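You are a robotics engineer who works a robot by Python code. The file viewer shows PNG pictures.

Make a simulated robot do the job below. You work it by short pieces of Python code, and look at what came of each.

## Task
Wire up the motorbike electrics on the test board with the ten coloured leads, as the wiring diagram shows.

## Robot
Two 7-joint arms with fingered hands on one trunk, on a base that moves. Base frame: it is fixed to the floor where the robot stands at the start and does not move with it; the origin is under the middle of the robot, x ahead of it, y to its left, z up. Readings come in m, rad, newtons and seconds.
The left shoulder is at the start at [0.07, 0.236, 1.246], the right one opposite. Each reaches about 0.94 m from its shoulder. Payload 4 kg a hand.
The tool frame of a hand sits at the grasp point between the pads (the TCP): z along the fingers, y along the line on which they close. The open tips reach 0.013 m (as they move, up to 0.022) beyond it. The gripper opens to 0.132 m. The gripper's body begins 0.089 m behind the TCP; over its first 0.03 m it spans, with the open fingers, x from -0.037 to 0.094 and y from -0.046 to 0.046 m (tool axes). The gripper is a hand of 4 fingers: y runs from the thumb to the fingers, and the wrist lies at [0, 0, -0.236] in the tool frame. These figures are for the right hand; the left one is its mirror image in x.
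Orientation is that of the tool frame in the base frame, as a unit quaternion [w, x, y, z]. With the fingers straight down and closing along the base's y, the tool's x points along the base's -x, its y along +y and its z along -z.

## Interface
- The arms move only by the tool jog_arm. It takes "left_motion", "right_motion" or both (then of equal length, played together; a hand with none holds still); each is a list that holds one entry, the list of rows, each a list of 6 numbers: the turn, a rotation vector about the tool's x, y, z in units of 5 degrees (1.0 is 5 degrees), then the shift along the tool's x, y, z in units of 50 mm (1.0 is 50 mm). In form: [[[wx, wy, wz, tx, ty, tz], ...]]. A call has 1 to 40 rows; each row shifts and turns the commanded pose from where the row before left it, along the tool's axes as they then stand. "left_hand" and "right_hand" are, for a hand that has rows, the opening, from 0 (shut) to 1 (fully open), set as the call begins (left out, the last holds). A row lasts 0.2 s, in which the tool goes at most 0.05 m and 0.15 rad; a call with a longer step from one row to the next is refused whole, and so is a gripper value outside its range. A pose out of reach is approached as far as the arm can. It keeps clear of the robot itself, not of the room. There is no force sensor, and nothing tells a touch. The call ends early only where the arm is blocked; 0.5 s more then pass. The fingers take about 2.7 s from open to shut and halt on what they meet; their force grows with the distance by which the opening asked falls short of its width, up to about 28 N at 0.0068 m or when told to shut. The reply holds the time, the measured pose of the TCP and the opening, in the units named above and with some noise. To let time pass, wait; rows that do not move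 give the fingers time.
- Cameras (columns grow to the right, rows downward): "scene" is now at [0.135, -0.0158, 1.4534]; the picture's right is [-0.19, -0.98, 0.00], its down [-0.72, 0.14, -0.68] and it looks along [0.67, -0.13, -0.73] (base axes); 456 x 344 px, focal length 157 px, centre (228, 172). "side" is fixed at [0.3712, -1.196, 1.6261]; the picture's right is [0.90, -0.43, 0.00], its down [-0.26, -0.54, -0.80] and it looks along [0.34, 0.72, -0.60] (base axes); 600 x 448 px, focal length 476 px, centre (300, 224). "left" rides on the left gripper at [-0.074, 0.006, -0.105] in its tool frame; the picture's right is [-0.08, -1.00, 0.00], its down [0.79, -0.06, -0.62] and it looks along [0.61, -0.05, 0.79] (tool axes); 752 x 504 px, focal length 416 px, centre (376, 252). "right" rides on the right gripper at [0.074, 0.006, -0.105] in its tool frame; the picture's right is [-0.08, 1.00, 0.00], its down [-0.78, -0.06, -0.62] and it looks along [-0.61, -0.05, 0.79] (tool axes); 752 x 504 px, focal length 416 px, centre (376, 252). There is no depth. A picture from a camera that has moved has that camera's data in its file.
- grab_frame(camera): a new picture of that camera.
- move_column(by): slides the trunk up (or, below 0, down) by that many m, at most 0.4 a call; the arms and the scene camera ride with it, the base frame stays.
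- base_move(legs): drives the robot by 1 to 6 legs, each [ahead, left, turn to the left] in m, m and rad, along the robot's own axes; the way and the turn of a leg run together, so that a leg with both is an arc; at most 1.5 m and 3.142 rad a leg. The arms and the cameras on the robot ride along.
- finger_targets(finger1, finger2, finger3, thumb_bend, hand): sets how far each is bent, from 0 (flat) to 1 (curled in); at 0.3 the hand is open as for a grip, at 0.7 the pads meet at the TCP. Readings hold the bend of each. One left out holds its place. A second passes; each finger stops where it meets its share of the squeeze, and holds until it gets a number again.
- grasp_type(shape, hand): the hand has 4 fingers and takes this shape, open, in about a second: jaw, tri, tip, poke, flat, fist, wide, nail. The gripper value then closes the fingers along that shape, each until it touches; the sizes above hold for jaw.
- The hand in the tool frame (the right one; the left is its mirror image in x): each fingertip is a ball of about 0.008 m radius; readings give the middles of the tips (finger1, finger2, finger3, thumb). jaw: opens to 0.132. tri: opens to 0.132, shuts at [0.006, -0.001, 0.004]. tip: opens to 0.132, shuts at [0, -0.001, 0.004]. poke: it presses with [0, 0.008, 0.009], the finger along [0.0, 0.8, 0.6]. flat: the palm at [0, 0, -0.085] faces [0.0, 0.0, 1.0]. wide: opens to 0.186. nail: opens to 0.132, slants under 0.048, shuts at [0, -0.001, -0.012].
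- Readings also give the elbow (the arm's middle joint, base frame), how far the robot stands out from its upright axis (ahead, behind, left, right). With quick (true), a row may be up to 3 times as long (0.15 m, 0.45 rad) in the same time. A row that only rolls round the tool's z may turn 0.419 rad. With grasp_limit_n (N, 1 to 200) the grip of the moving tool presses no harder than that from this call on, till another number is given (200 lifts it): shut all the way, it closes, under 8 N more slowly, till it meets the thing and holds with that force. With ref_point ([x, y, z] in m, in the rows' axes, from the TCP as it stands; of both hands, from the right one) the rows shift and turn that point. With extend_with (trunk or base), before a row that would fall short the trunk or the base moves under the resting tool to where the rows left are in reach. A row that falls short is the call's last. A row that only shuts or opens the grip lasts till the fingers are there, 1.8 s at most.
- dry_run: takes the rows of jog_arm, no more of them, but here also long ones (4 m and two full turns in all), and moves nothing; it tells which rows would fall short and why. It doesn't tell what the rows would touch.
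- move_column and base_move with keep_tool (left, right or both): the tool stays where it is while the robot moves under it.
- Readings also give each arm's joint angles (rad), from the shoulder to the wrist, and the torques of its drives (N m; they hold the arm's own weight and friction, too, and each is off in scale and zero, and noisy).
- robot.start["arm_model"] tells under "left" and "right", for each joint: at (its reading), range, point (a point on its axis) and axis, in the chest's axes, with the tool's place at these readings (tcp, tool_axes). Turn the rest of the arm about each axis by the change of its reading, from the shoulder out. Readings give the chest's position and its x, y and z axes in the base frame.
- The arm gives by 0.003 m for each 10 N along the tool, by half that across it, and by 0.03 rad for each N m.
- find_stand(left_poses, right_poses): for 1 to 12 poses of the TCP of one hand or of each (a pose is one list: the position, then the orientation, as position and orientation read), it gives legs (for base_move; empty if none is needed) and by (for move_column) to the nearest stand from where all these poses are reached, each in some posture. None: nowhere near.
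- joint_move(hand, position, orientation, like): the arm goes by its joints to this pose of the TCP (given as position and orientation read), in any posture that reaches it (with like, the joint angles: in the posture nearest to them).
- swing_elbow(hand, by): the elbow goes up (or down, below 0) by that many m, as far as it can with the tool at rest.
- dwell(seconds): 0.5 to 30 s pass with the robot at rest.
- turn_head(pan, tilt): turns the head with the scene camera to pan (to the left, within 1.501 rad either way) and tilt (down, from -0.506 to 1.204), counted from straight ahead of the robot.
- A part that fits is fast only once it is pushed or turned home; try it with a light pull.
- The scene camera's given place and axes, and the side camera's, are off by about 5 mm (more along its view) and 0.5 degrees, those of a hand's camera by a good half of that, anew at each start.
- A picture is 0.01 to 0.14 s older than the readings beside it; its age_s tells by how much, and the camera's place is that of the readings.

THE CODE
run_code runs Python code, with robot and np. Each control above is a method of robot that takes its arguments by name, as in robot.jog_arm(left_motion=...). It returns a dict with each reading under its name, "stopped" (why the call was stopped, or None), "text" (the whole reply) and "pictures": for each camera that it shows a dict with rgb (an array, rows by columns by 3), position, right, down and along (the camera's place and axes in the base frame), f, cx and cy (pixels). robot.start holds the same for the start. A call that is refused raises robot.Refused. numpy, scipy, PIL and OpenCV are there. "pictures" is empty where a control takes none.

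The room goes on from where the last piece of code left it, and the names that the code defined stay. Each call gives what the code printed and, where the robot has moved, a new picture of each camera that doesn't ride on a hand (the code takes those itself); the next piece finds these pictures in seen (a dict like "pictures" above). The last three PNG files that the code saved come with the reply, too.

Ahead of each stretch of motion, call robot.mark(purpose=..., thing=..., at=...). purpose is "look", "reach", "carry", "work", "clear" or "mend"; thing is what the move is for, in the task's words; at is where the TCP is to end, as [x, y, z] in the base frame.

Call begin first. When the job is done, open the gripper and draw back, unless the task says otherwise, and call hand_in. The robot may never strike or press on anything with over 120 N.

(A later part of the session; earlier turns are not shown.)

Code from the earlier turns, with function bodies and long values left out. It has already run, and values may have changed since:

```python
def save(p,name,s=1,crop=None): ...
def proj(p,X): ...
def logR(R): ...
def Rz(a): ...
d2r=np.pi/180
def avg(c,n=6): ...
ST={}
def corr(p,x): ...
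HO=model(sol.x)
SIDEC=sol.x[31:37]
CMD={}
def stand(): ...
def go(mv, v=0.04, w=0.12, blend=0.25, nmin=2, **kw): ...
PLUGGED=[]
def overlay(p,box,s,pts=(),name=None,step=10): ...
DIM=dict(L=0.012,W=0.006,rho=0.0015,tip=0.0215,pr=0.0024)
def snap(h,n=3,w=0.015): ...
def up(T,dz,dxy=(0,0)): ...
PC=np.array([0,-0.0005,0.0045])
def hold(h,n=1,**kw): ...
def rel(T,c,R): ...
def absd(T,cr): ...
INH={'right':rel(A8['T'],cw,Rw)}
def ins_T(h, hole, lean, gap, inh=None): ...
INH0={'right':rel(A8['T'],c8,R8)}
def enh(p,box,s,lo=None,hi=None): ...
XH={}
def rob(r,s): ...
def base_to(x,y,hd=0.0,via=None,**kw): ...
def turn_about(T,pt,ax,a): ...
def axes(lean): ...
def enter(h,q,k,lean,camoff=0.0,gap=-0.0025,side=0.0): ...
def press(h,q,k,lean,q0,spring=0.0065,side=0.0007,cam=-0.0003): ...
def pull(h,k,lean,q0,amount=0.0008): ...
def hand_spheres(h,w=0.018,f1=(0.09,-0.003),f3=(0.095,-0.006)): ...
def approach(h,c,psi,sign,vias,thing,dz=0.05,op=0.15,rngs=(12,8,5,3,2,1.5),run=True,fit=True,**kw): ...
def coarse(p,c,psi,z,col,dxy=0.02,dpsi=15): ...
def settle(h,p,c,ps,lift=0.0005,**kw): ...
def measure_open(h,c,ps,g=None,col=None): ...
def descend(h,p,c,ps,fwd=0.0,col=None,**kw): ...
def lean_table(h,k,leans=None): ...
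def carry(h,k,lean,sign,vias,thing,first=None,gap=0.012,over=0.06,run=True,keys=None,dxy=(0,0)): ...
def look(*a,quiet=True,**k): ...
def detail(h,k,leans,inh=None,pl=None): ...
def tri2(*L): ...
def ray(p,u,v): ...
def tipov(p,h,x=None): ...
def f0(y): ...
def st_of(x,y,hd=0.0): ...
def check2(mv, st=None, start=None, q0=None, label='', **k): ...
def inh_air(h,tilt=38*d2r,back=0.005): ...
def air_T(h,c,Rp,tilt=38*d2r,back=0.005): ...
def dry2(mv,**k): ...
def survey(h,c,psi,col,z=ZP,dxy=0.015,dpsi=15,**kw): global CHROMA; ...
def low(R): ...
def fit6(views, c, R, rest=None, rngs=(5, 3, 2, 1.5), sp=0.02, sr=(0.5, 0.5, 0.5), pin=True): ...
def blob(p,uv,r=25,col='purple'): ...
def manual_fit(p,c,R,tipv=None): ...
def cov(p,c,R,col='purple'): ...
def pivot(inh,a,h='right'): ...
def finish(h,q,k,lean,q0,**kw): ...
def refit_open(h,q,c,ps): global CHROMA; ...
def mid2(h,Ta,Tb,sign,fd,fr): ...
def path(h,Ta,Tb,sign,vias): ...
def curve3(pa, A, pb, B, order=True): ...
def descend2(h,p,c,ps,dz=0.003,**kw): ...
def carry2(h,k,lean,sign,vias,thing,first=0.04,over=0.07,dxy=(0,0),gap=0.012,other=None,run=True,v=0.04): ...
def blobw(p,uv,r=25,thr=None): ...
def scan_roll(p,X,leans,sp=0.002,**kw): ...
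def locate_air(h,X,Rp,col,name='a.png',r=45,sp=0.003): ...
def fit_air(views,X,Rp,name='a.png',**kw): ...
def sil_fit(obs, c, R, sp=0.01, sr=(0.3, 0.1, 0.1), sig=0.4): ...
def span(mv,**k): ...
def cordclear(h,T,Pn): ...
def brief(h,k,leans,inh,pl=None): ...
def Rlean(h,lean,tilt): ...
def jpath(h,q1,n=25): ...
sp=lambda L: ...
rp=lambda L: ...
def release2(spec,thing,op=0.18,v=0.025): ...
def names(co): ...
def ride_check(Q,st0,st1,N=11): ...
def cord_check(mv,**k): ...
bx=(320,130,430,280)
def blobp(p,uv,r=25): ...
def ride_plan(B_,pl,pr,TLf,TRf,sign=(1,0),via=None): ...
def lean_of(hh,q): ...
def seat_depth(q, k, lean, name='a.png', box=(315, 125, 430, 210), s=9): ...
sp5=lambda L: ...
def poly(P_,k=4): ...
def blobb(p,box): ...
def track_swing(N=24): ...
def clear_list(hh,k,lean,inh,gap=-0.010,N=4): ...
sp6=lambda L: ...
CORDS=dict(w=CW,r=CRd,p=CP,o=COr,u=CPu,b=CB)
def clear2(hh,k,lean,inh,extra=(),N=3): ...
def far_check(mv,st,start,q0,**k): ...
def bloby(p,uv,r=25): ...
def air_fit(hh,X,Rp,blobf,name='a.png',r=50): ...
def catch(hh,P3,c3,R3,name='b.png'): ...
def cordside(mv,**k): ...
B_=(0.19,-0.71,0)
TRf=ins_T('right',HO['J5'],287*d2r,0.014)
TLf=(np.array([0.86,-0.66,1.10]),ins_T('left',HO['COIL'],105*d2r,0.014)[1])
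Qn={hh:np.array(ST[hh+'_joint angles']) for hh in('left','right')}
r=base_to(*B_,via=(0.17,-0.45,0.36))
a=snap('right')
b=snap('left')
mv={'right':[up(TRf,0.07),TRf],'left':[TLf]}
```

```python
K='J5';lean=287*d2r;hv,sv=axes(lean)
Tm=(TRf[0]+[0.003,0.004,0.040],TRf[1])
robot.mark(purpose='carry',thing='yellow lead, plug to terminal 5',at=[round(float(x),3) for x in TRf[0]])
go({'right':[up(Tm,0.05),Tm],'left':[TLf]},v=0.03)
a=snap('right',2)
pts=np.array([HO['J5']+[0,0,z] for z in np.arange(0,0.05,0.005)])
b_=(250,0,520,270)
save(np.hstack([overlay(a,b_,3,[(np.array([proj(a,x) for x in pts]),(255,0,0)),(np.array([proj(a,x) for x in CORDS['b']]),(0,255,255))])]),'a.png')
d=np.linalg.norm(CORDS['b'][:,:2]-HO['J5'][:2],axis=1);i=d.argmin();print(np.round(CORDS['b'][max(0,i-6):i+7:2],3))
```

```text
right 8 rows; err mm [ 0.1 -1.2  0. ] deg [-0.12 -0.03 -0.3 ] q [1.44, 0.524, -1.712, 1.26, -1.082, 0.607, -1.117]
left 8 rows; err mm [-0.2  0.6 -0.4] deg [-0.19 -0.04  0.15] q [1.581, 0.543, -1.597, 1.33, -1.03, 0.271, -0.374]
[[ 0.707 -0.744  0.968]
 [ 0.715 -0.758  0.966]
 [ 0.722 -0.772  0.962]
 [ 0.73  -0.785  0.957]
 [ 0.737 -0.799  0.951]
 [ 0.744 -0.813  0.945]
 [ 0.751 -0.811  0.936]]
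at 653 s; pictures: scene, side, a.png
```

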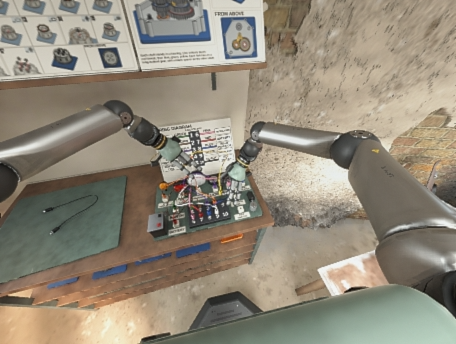

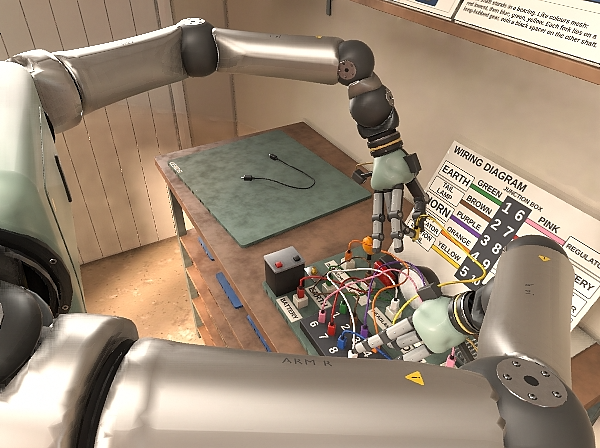

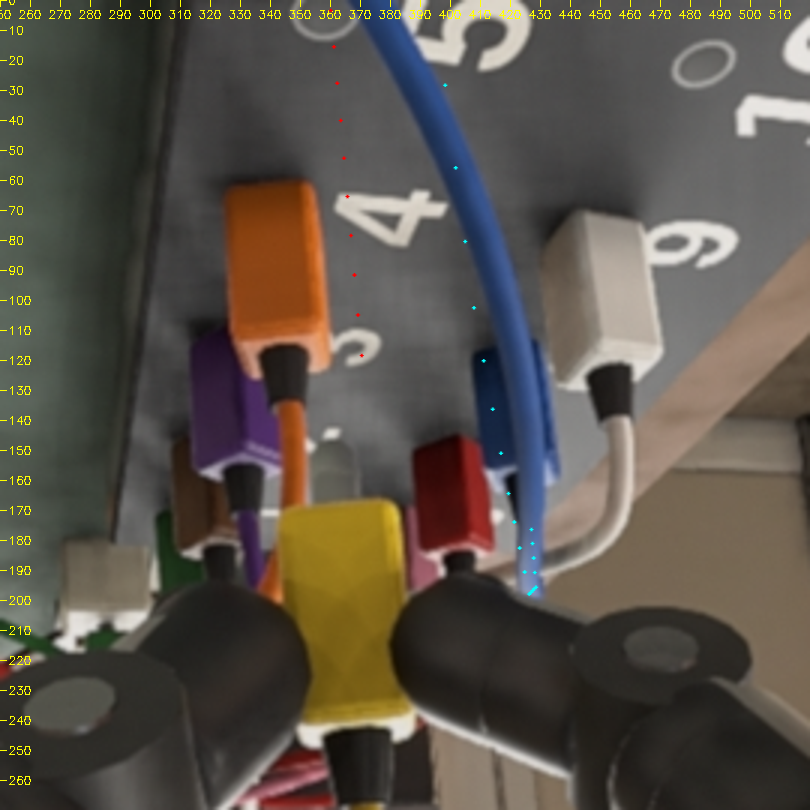

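```python
go({'right':[(TRf[0]+[0.004,0.002,0.014],TRf[1]),TRf]},v=0.012)
V=look('right',K,srch=0.006)
a=snap('right');save(a['rgb'],'c.png')
```

```text
right 5 rows; err mm [-0.6 -1.3 -0.5] deg [-0.12 -0.03 -0.3 ] q [1.382, 0.503, -1.744, 1.203, -1.038, 0.6, -1.164]
  holes
['J5', 'J10']
  pnp [-0.2 -0.1 -1.4  0.3  0.1  0.2] max res 0.01 hand moved by [ 0.7 -1.3  0.1]
  plug [-0.1  0.8 -0.  -0.5  0.   1. ] 0.37 tip-hole [ 0.4 -2.7 13.5] toward cam 2.7 side -0.5 tilt [0.5 0. ]
at 654 s; pictures: scene, side, a.png, c.png
```

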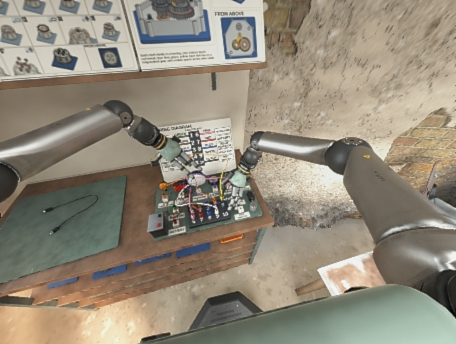

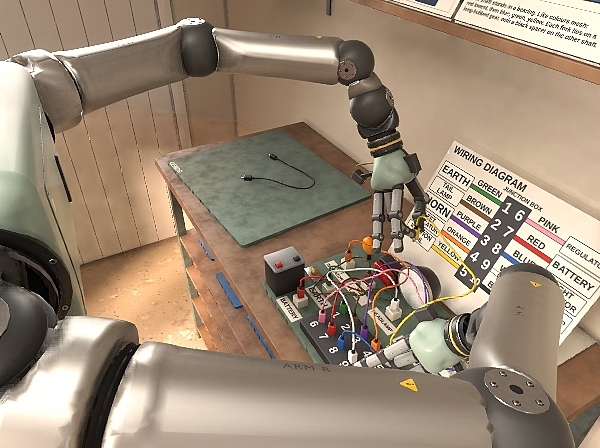

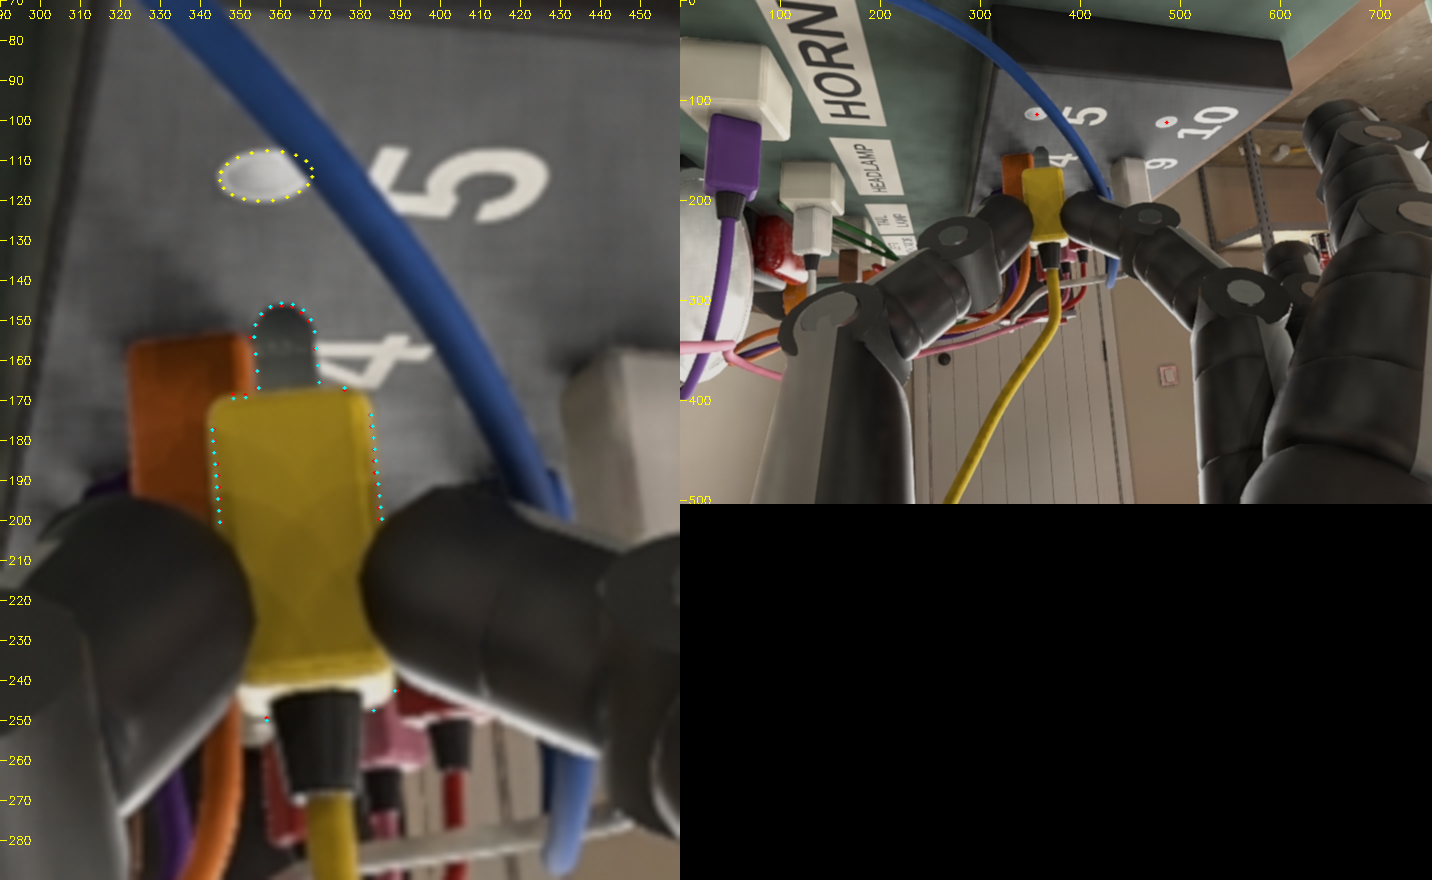

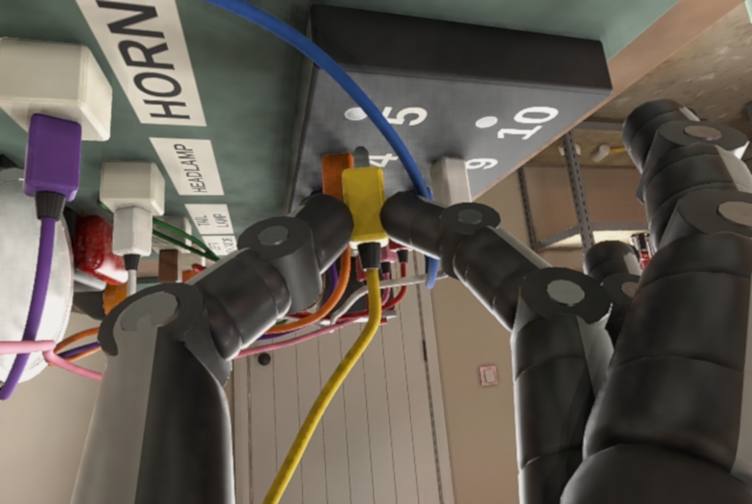

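```python
lean=lean_of('right',V);print(lean/d2r)
robot.mark(purpose='work',thing='yellow lead, plug into terminal 5',at=[round(float(x),3) for x in ins_T('right',HO[K],lean,-0.010)[0]])
B2=enter('right',V,K,lean,camoff=0.0002,gap=-0.003)
```

```text
-71.13353042645332
right 4 rows; err mm [ 0.3 -2.8  1. ] deg [-0.2   0.11 -0.23] q [1.365, 0.471, -1.763, 1.15, -1.03, 0.616, -1.183]
  holes ['J10']   pnp [-0.1 -0.1  0.   0.1 -0.1 -0. ] max res 0.0 hand moved by [ 0.1  0.  -0.2]
  plug [-0.3  0.9  0.   0.5 -0.   0.3] z -1.6 cam 0.4 side -0.1 tilt side -0.9 spring z 1.2 tau [20.79, 0.69, 7.22, 0.22, 0.3, 0.18, 0.05]
at 656 s; pictures: scene, side, a.png
```

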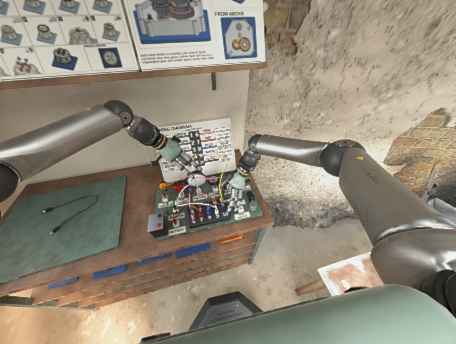

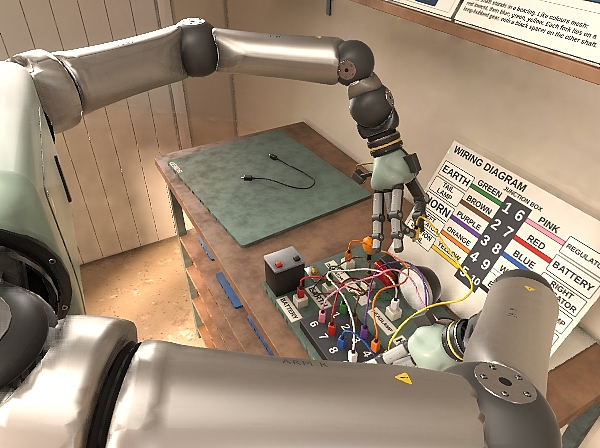

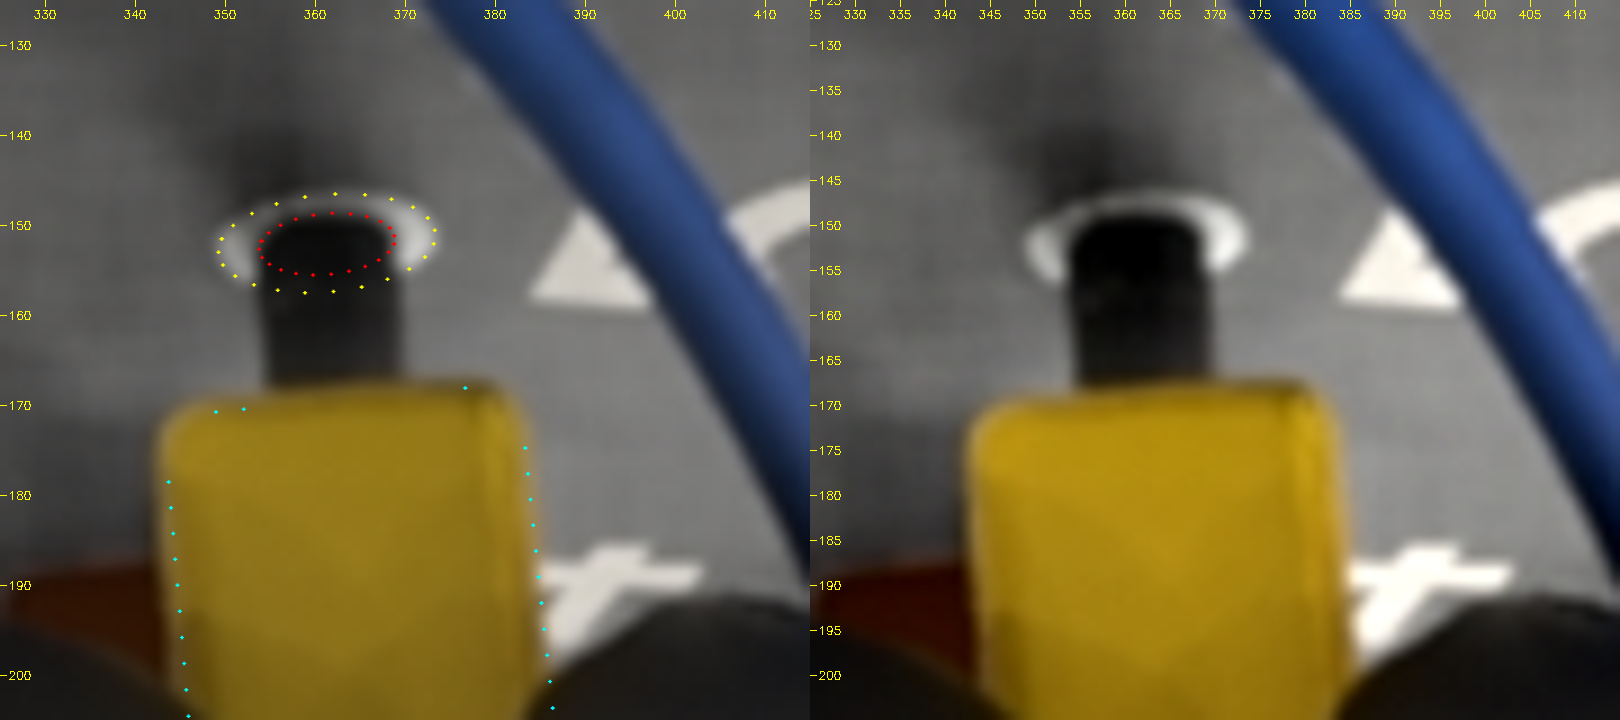

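```python
F=finish('right',B2,K,lean,V,side=0.0003,spring=0.0075,cam=0)
```

```text
right 7 rows; err mm [ 0.  -2.   7.6] deg [ 0.03 -0.18 -0.26] q [1.349, 0.456, -1.773, 1.115, -1.016, 0.627, -1.201]
  holes ['J10']   pnp [-0.1 -0.4 -0.   0.2 -0.  -0.1] max res 0.0 hand moved by [ 0.1 -0.1 -0.4]
  plug [-1.3 -0.   0.   0.3  0.   1.4] z -10.1 cam -0.3 side -0.2 tilt side 0.5 spring z 7.6 tau [16.59, -0.42, 3.39, -0.64, 0.15, -1.11, -0.07]
right 4 rows; err mm [-0.1 -3.1 -1.7] deg [-0.29  0.18 -0.2 ] q [1.354, 0.466, -1.766, 1.138, -1.021, 0.613, -1.189]
  holes ['J10']   pnp [-0.3  0.3  0.1 -0.2 -0.2  0. ] max res 0.0 hand moved by [0.3 0.3 0.2]
  plug [-0.   0.3  0.  -0.4  0.   1.9] z -9.7 cam 0.3 side 0.0 tilt side 0.6 spring z -0.8 tau [23.74, 0.31, 9.6, 1.01, 0.62, 1.16, 0.0]
at 658 s; pictures: scene, side, a.png
```

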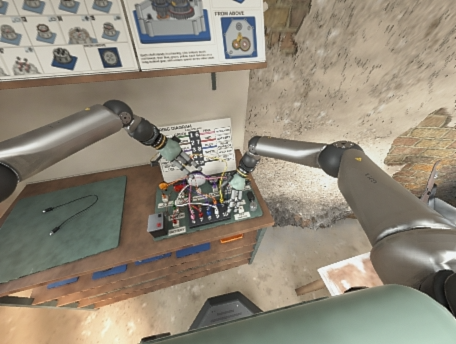

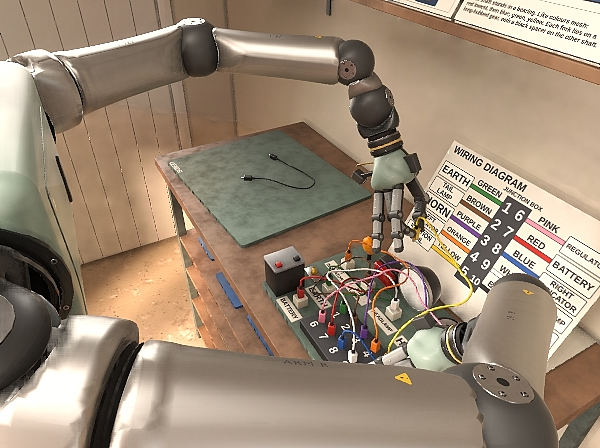

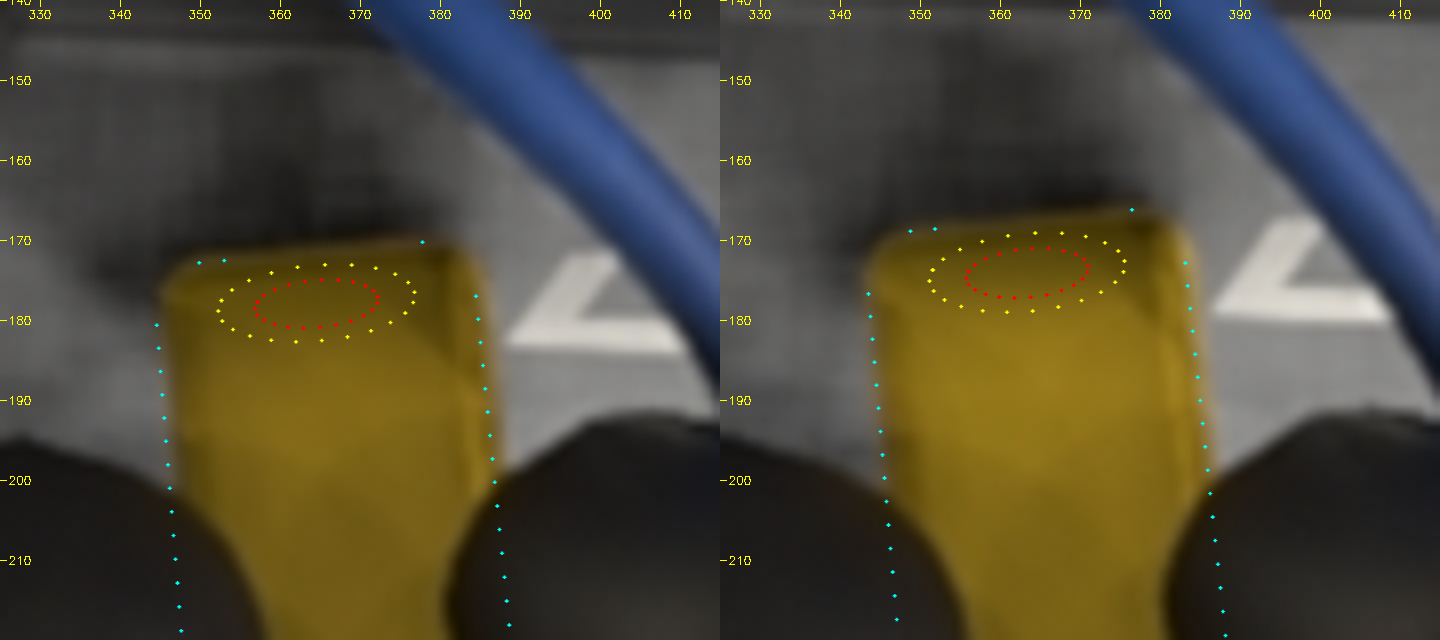

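```python
PLUGGED.append('J5')
hv,sv=axes(lean);T=CMD['right']
TRb=(np.array([0.64,-0.97,1.13]),Rz(-20*d2r)@T[1])
TLc=ins_T('left',HO['COIL'],82*d2r,0.014)
mvR={'right':[(T[0]+0.012*hv+[0,0,0.016],T[1]),(T[0]+0.045*hv+[0,0,0.07],T[1]),TRb]}
Q=check2(mvR,v=0.03);cord_check(mvR,v=0.03)
mvL={'left':[(np.array([0.84,-0.80,1.07]),Rz(8*d2r)@TLc[1]),(TLc[0]+[0.012,0,0.05],TLc[1]),TLc]}
check2(mvL,None,{'left':CMD['left'],'right':TRb},Q);cord_check(mvL)
a=snap('left'); save(a['rgb'],'a.png')
```

```text
right 12 rows err 0.0000 margin 0.37 room 0.016 rJ5 @1 end 0.186 key q [ 1.79  1.3  -1.81  1.94 -1.09  0.62 -0.79]
   arm-arm 0.111 @0 end 0.272
  cords right [4, 8, 35, 60, 79, 102, 127, 154, 182, 210, 231, 242]
 left 9 rows err 0.0000 margin 0.46 room 0.044 rREG @7 end 0.033 sCOIL q [ 1.44  0.1  -1.85  1.14 -0.78  0.32 -0.5 ]
   arm-arm 0.128 @6 end 0.153
  cords left [62, 64, 62, 74, 64, 53, 48, 34, 25]
at 658 s; pictures: a.png
```

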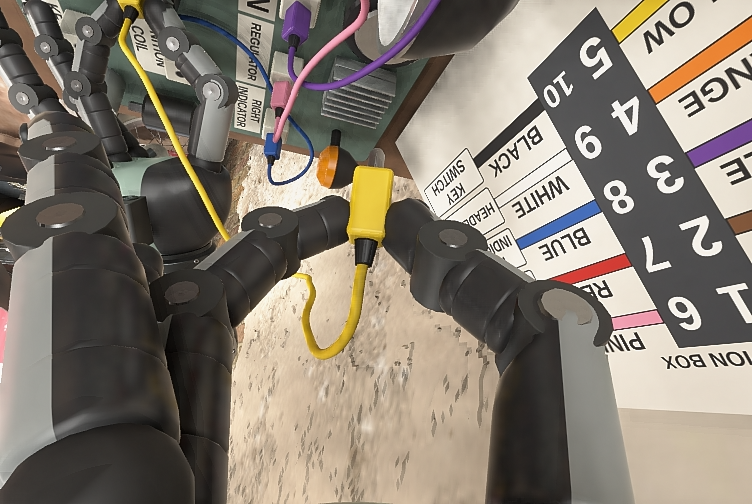

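```python
robot.mark(purpose='clear',thing='yellow lead, plug in terminal 5',at=[round(float(x),3) for x in TRb[0]])
hold('right',1,right_hand=0.18)
go(mvR,v=0.03)
a=snap('left',2);save(a['rgb'],'a.png')
mvL={'left':[(np.array([0.86,-0.80,1.07]),Rz(10*d2r)@TLc[1]),(TLc[0]+[0.035,-0.003,0.055],TLc[1])]}
check2(mvL);cord_check(mvL)
```

```text
right 12 rows; err mm [-0.8 -3.2  1.2] deg [-0.09  0.06 -0.04] q [1.576, 1.3, -1.532, 1.934, -1.189, 0.593, -0.817]
 left 8 rows err 0.0000 margin 0.45 room 0.063 rREG @6 end 0.061 rREG q [ 1.54  0.04 -1.85  1.01 -0.83  0.47 -0.51]
   arm-arm 0.129 @7 end 0.129
  cords left [63, 65, 64, 74, 69, 54, 49, 46]
at 663 s; pictures: scene, side, a.png
```

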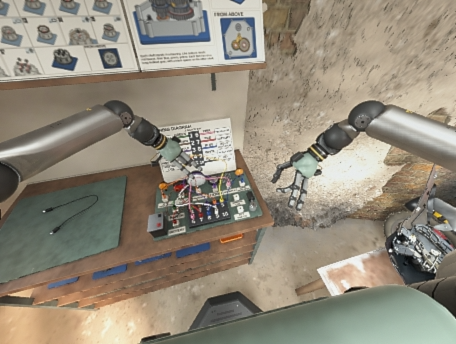

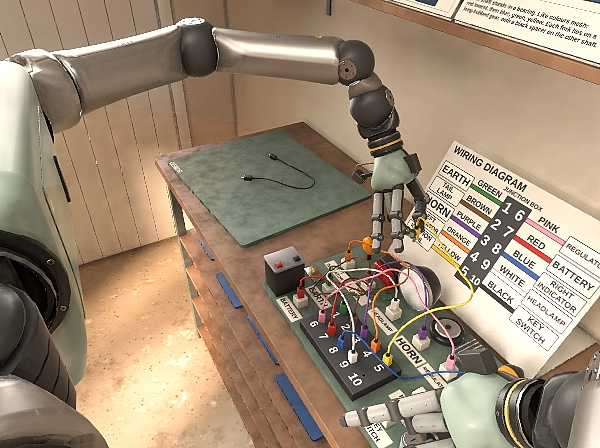

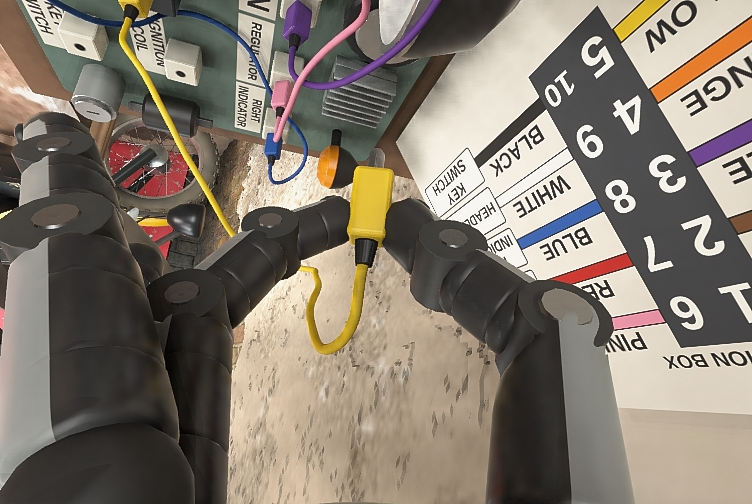

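```python
S=corr(avg('side'),SIDEC)
save(np.hstack([enh(S,(340,190,500,390),4)]),'a.png')
```

```text
at 663 s; pictures: a.png
```

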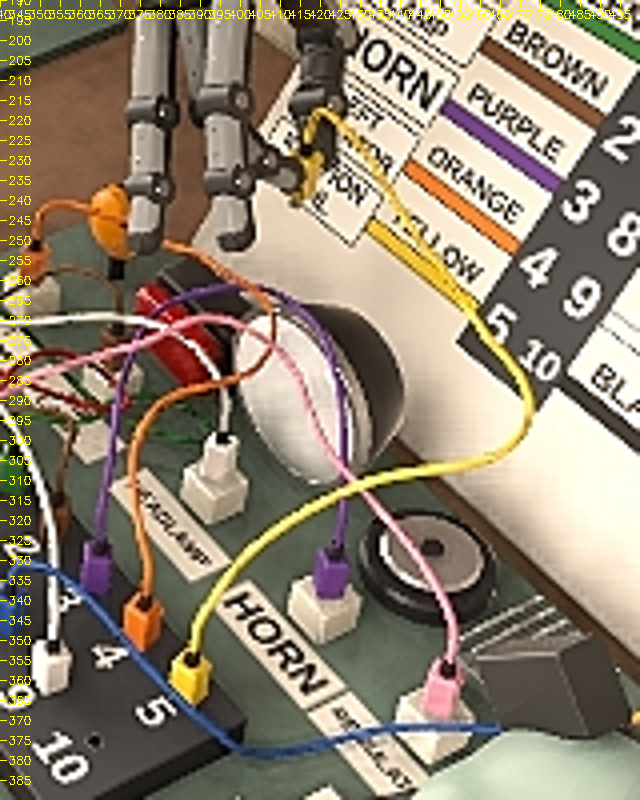

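```python
out=curve3(S,[(388,350),(396,334),(410,320),(428,311),(448,307),(465,303),(472,293),(468,281),(457,266),(445,251),(432,229),(420,218)],a,[(128,20),(122,38),(135,60),(170,125),(205,190),(232,232),(270,258),(305,268),(316,275),(312,300),(309,320),(316,343),(330,351),(348,332),(358,300),(362,268)])
```

```text
(388, 350) [[0.74, -0.774, 0.952]] 3.1
(396, 334) [[0.754, -0.769, 0.982], [0.754, -0.769, 0.982]] 0.3
(410, 320) [[0.776, -0.773, 1.011]] 0.4
(428, 311) [[0.798, -0.788, 1.037]] 1.0
(448, 307) [[0.819, -0.807, 1.055]] 0.7
(465, 303) [[0.843, -0.818, 1.064]] 0.7
(472, 293) [[0.863, -0.81, 1.07]] 0.3
(468, 281) [[0.87, -0.79, 1.078]] 0.0
(457, 266) [[0.867, -0.763, 1.091]] 0.3
(445, 251) [[0.86, -0.735, 1.105]] 0.1
(432, 229) [[0.855, -0.7, 1.13], [0.866, -0.689, 1.119]] 0.0
(420, 218) [[0.851, -0.67, 1.136], [0.856, -0.665, 1.131], [0.856, -0.665, 1.131]] 0.1
at 663 s; pictures: none, as the robot has not moved
```

```python
K='COIL';lean=82*d2r
mvL={'left':[(np.array([0.80,-0.765,1.105]),Rz(12*d2r)@TLc[1]),(TLc[0]+[0.004,0.004,0.10],Rz(2*d2r)@TLc[1]),(TLc[0]+[0.001,0,0.04],TLc[1])]}
check2(mvL,v=0.03);cord_check(mvL,v=0.03)
robot.mark(purpose='carry',thing='yellow lead, plug to the ignition coil',at=[round(float(x),3) for x in TLc[0]])
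go(mvL,v=0.03)
a=snap('left',2);save(a['rgb'],'a.png')
```

```text
left 11 rows err 0.0000 margin 0.45 room 0.073 rREG @9 end 0.064 rREG q [ 1.52  0.12 -1.85  1.2  -0.79  0.36 -0.44]
   arm-arm 0.107 @7 end 0.133
  cords left [63, 70, 78, 86, 94, 97, 94, 92, 75, 59, 52]
left 11 rows; err mm [-1.8 -0.6 -0.4] deg [-0.27 -0.09  0.37] q [1.443, 0.15, -1.703, 1.211, -0.904, 0.26, -0.524]
at 666 s; pictures: scene, side, a.png
```

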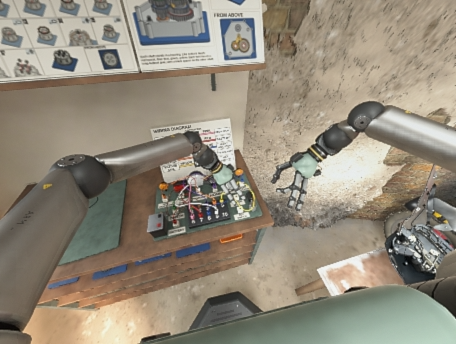

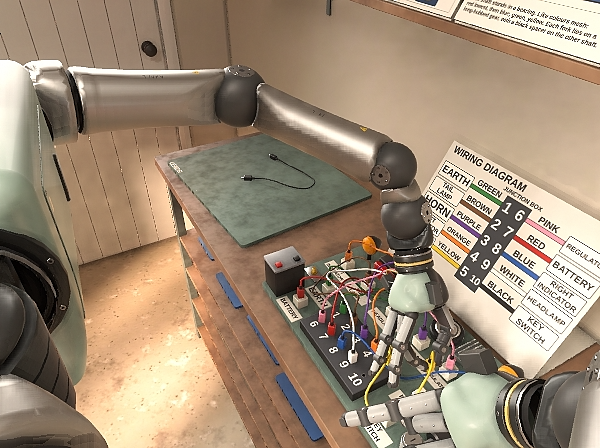

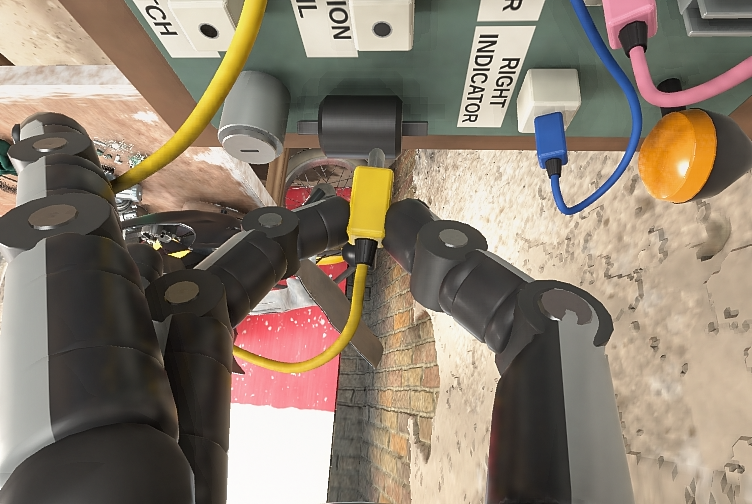

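```python
S=corr(avg('side'),SIDEC);C=avg('scene',4);rr=snap('right',2)
save(np.hstack([enh(S,(330,280,490,448),4),enh(C,(180,150,292,240),7)[:630]]) if False else enh(S,(330,280,490,448),5),'a.png');save(enh(C,(180,150,292,240),8),'b.png');save(rr['rgb'],'c.png')
```

```text
at 666 s; pictures: a.png, b.png, c.png
```

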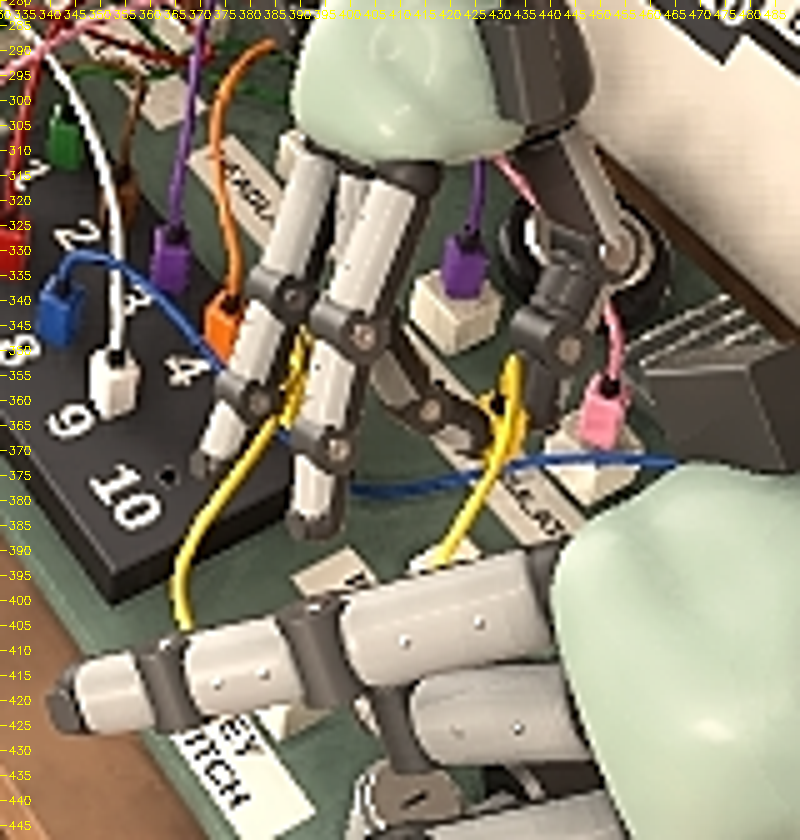

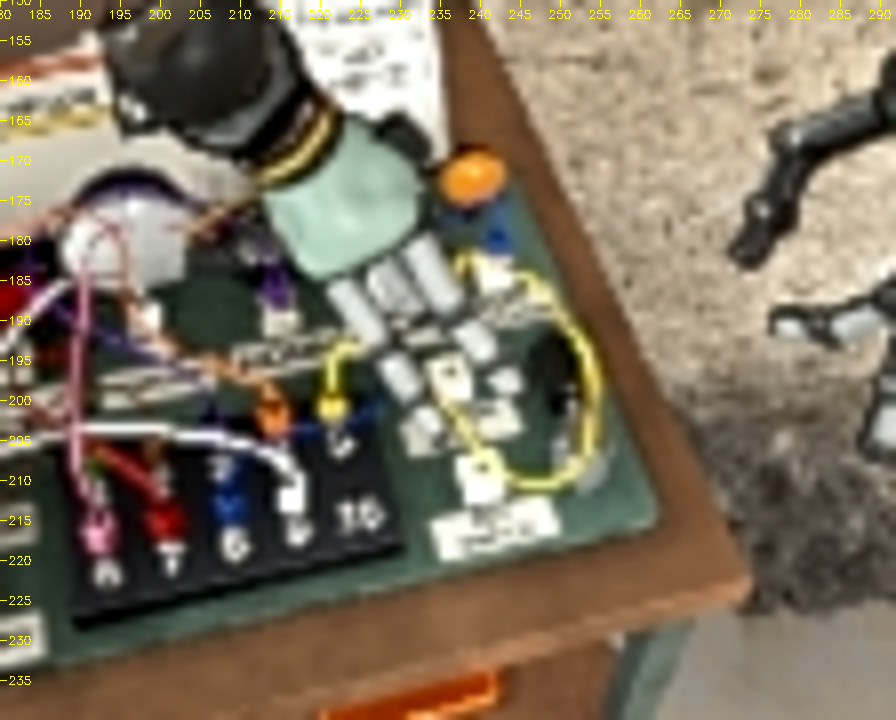

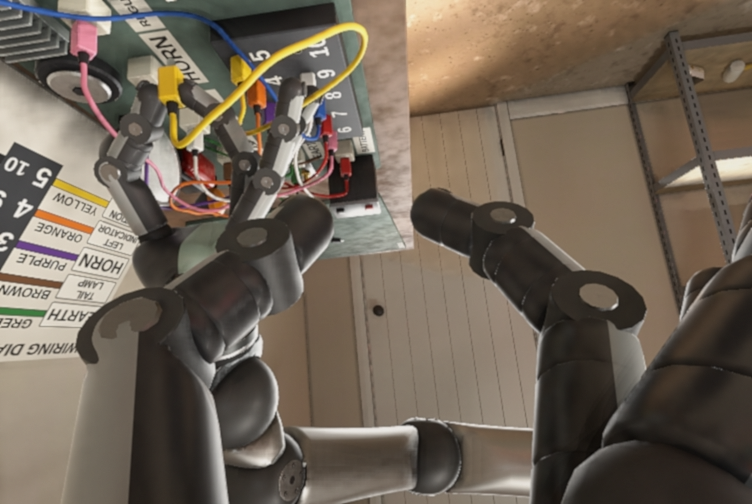

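```python
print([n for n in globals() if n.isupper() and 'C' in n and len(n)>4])
Cc=corr(C,SCENEC) if 'SCENEC' in globals() else C
out=curve3(Cc,[(221.5,196),(224,193.3),(235,200),(238,204),(241.5,208.5),(246,210.6),(251,209.5),(254,204),(254,197),(251,190),(246,184.5),(241,182.5)],rr,[(240,90),(243,115),(250,130),(270,128),(300,103),(330,85),(352,65),(362,42),(355,27),(335,28),(305,42),(270,62),(240,92),(210,120),(185,143),(175,135),(172,110)])
```

```text
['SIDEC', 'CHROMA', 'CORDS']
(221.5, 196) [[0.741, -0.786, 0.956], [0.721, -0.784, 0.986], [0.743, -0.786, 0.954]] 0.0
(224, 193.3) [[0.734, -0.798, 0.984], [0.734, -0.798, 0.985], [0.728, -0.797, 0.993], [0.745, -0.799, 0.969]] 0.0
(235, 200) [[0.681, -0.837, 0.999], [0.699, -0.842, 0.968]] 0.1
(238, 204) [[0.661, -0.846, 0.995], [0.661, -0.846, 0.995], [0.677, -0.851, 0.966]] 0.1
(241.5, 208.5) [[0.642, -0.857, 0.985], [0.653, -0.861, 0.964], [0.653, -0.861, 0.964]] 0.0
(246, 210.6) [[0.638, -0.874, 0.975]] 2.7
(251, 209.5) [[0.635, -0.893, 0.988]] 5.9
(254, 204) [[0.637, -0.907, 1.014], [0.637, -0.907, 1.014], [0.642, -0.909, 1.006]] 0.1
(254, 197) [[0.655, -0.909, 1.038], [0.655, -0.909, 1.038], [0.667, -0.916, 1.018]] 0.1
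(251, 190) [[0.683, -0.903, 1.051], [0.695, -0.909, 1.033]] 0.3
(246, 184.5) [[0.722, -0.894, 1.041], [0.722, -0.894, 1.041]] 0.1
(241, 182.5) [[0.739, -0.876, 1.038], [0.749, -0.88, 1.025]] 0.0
at 666 s; pictures: none, as the robot has not moved
```

```python
go({'left':[TLc]},v=0.012)
V=look('left',K,srch=0.006)
rr=snap('right',2);save(rr['rgb'],'c.png')
```

```text
left 5 rows; err mm [-0.   1.8  1.1] deg [-0.27 -0.09  0.37] q [1.386, 0.129, -1.738, 1.147, -0.857, 0.258, -0.574]
  holes
['COIL', 'KEY']
  pnp [ 1.2 -0.3  0.3  0.3  0.1  2.4] max res 0.03 hand moved by [ 1.2 -0.2 -0.5]
  plug [-1.4  0.7 -0.  -0.7  0.  -2.6] 0.41 tip-hole [ 1.4  1.3 14.7] toward cam 1.5 side -1.2 tilt [ 1.5 -0.5]
at 667 s; pictures: scene, side, a.png, c.png
```

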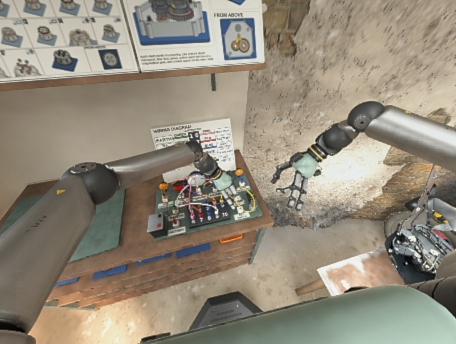

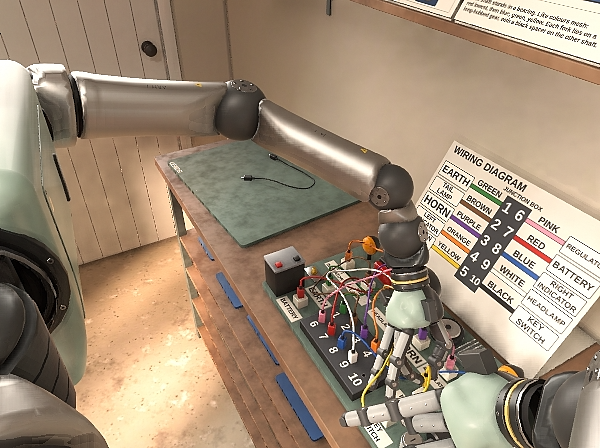

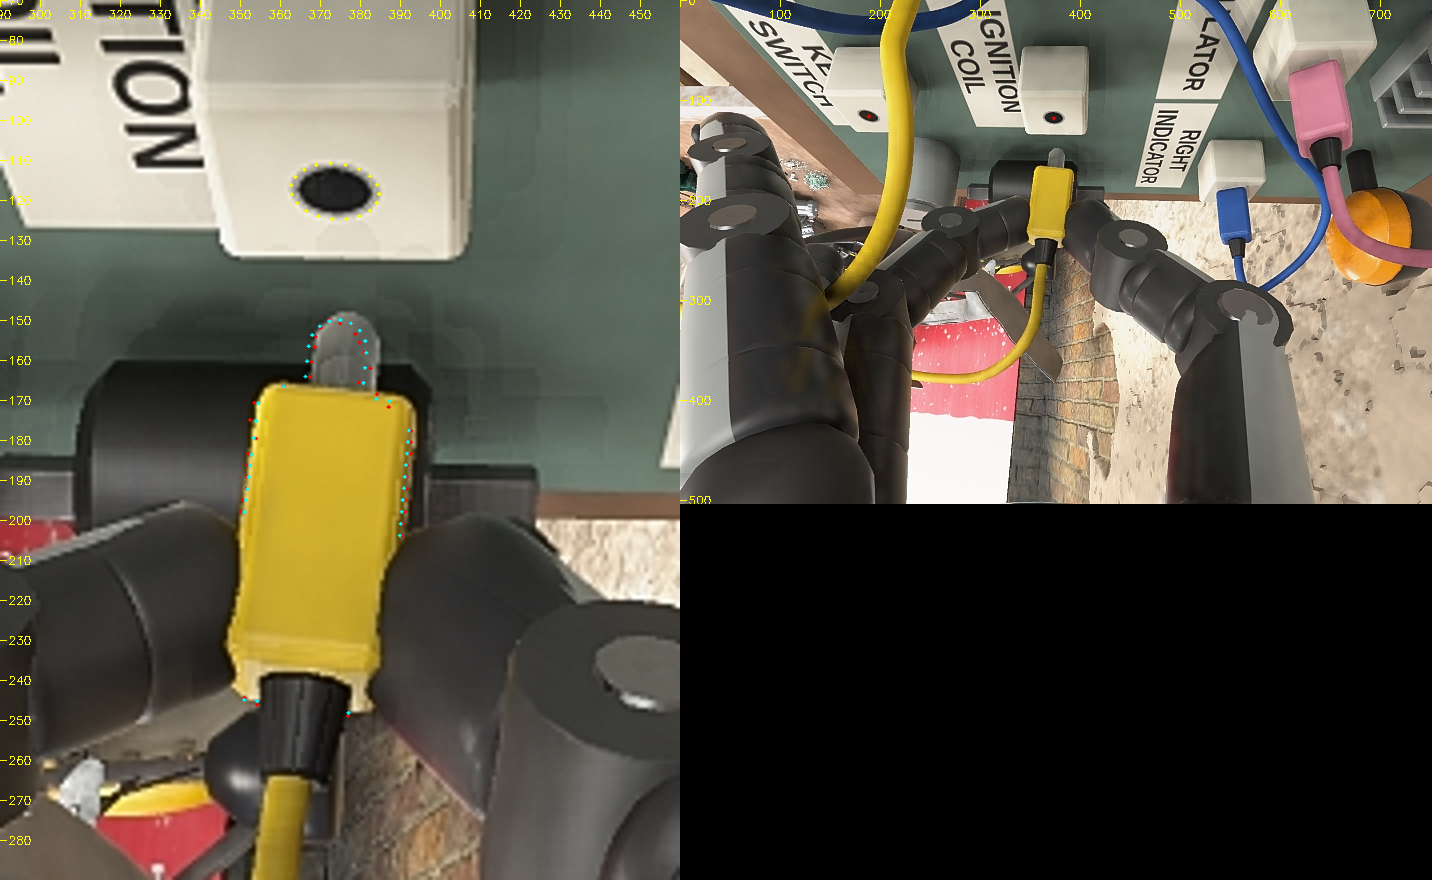

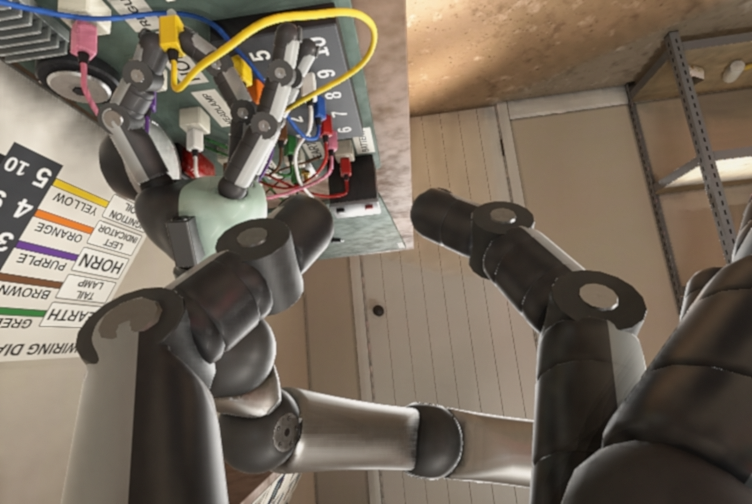

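```python
q=snap('left',3); save(enh(q,(335,135,410,265),8),'a.png')
```

```text
at 667 s; pictures: a.png
```

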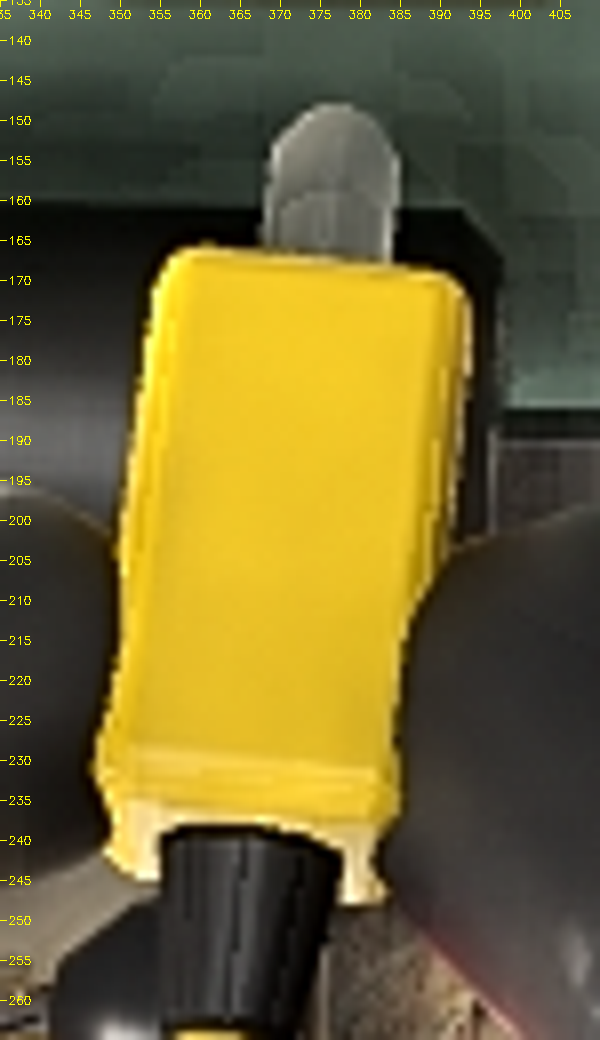

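```python
c_,R_=absd(q['T'],INH['left'])
obs=[(q,'p',(377,148.3),85),(q,'p',(369.0,156),175),(q,'p',(384.3,157.5),-5),(q,'f',(375,167.1),85.5),(q,'f',(354.0,173),173),(q,'f',(393.5,176),-7),(q,'r',(347.0,231),173),(q,'r',(353,245.2),265),(q,'r',(380,247.8),265)]
c2,R2=sil_fit(obs,c_,R_,sp=0.002,sr=(0.2,0.04,0.08))
c0,R0_=rel(q['T'],c2,R2);print('pinch',np.round(R0_.T@(PC-c0)*1000,1),'rot',np.round(logR(R_.T@R2)/d2r,1),'tip moved',np.round((c2+R2[:,0]*DIM['tip']-c_-R_[:,0]*DIM['tip'])*1000,1))
INH0['left']=INH['left']=(c0,R0_);XH['left']=np.zeros(6)
V=look('left',K,srch=0.006,prior=(0.001,0.0005,0.00005,0.02,0.002,0.02))
```

```text
at [ 0.761  -0.856   0.9524] axis [ 0.049  0.046 -0.998] face 81.0 res [-0.1  0.  -0.9  0.3 -0.9  0.4  0.3  0.2 -0. ] sd [0.1 0.7 0.3 1.3 1.1 0.4]
pinch [-6.4 -0.8  2.4] rot [ 1.9 -3.3 -1. ] tip moved [ 0.7  0.3 -0.5]
  holes
['COIL', 'KEY']
  pnp [ 1.2 -0.3  0.3  0.3  0.1  2.4] max res 0.03 hand moved by [ 1.2 -0.2 -0.5]
  plug [-0.   0.1 -0.  -1.   0.   1.3] 0.38 tip-hole [ 1.4  1.7 14.2] toward cam 1.9 side -1.2 tilt [1.7 2.9]
at 667 s; pictures: a.png
```

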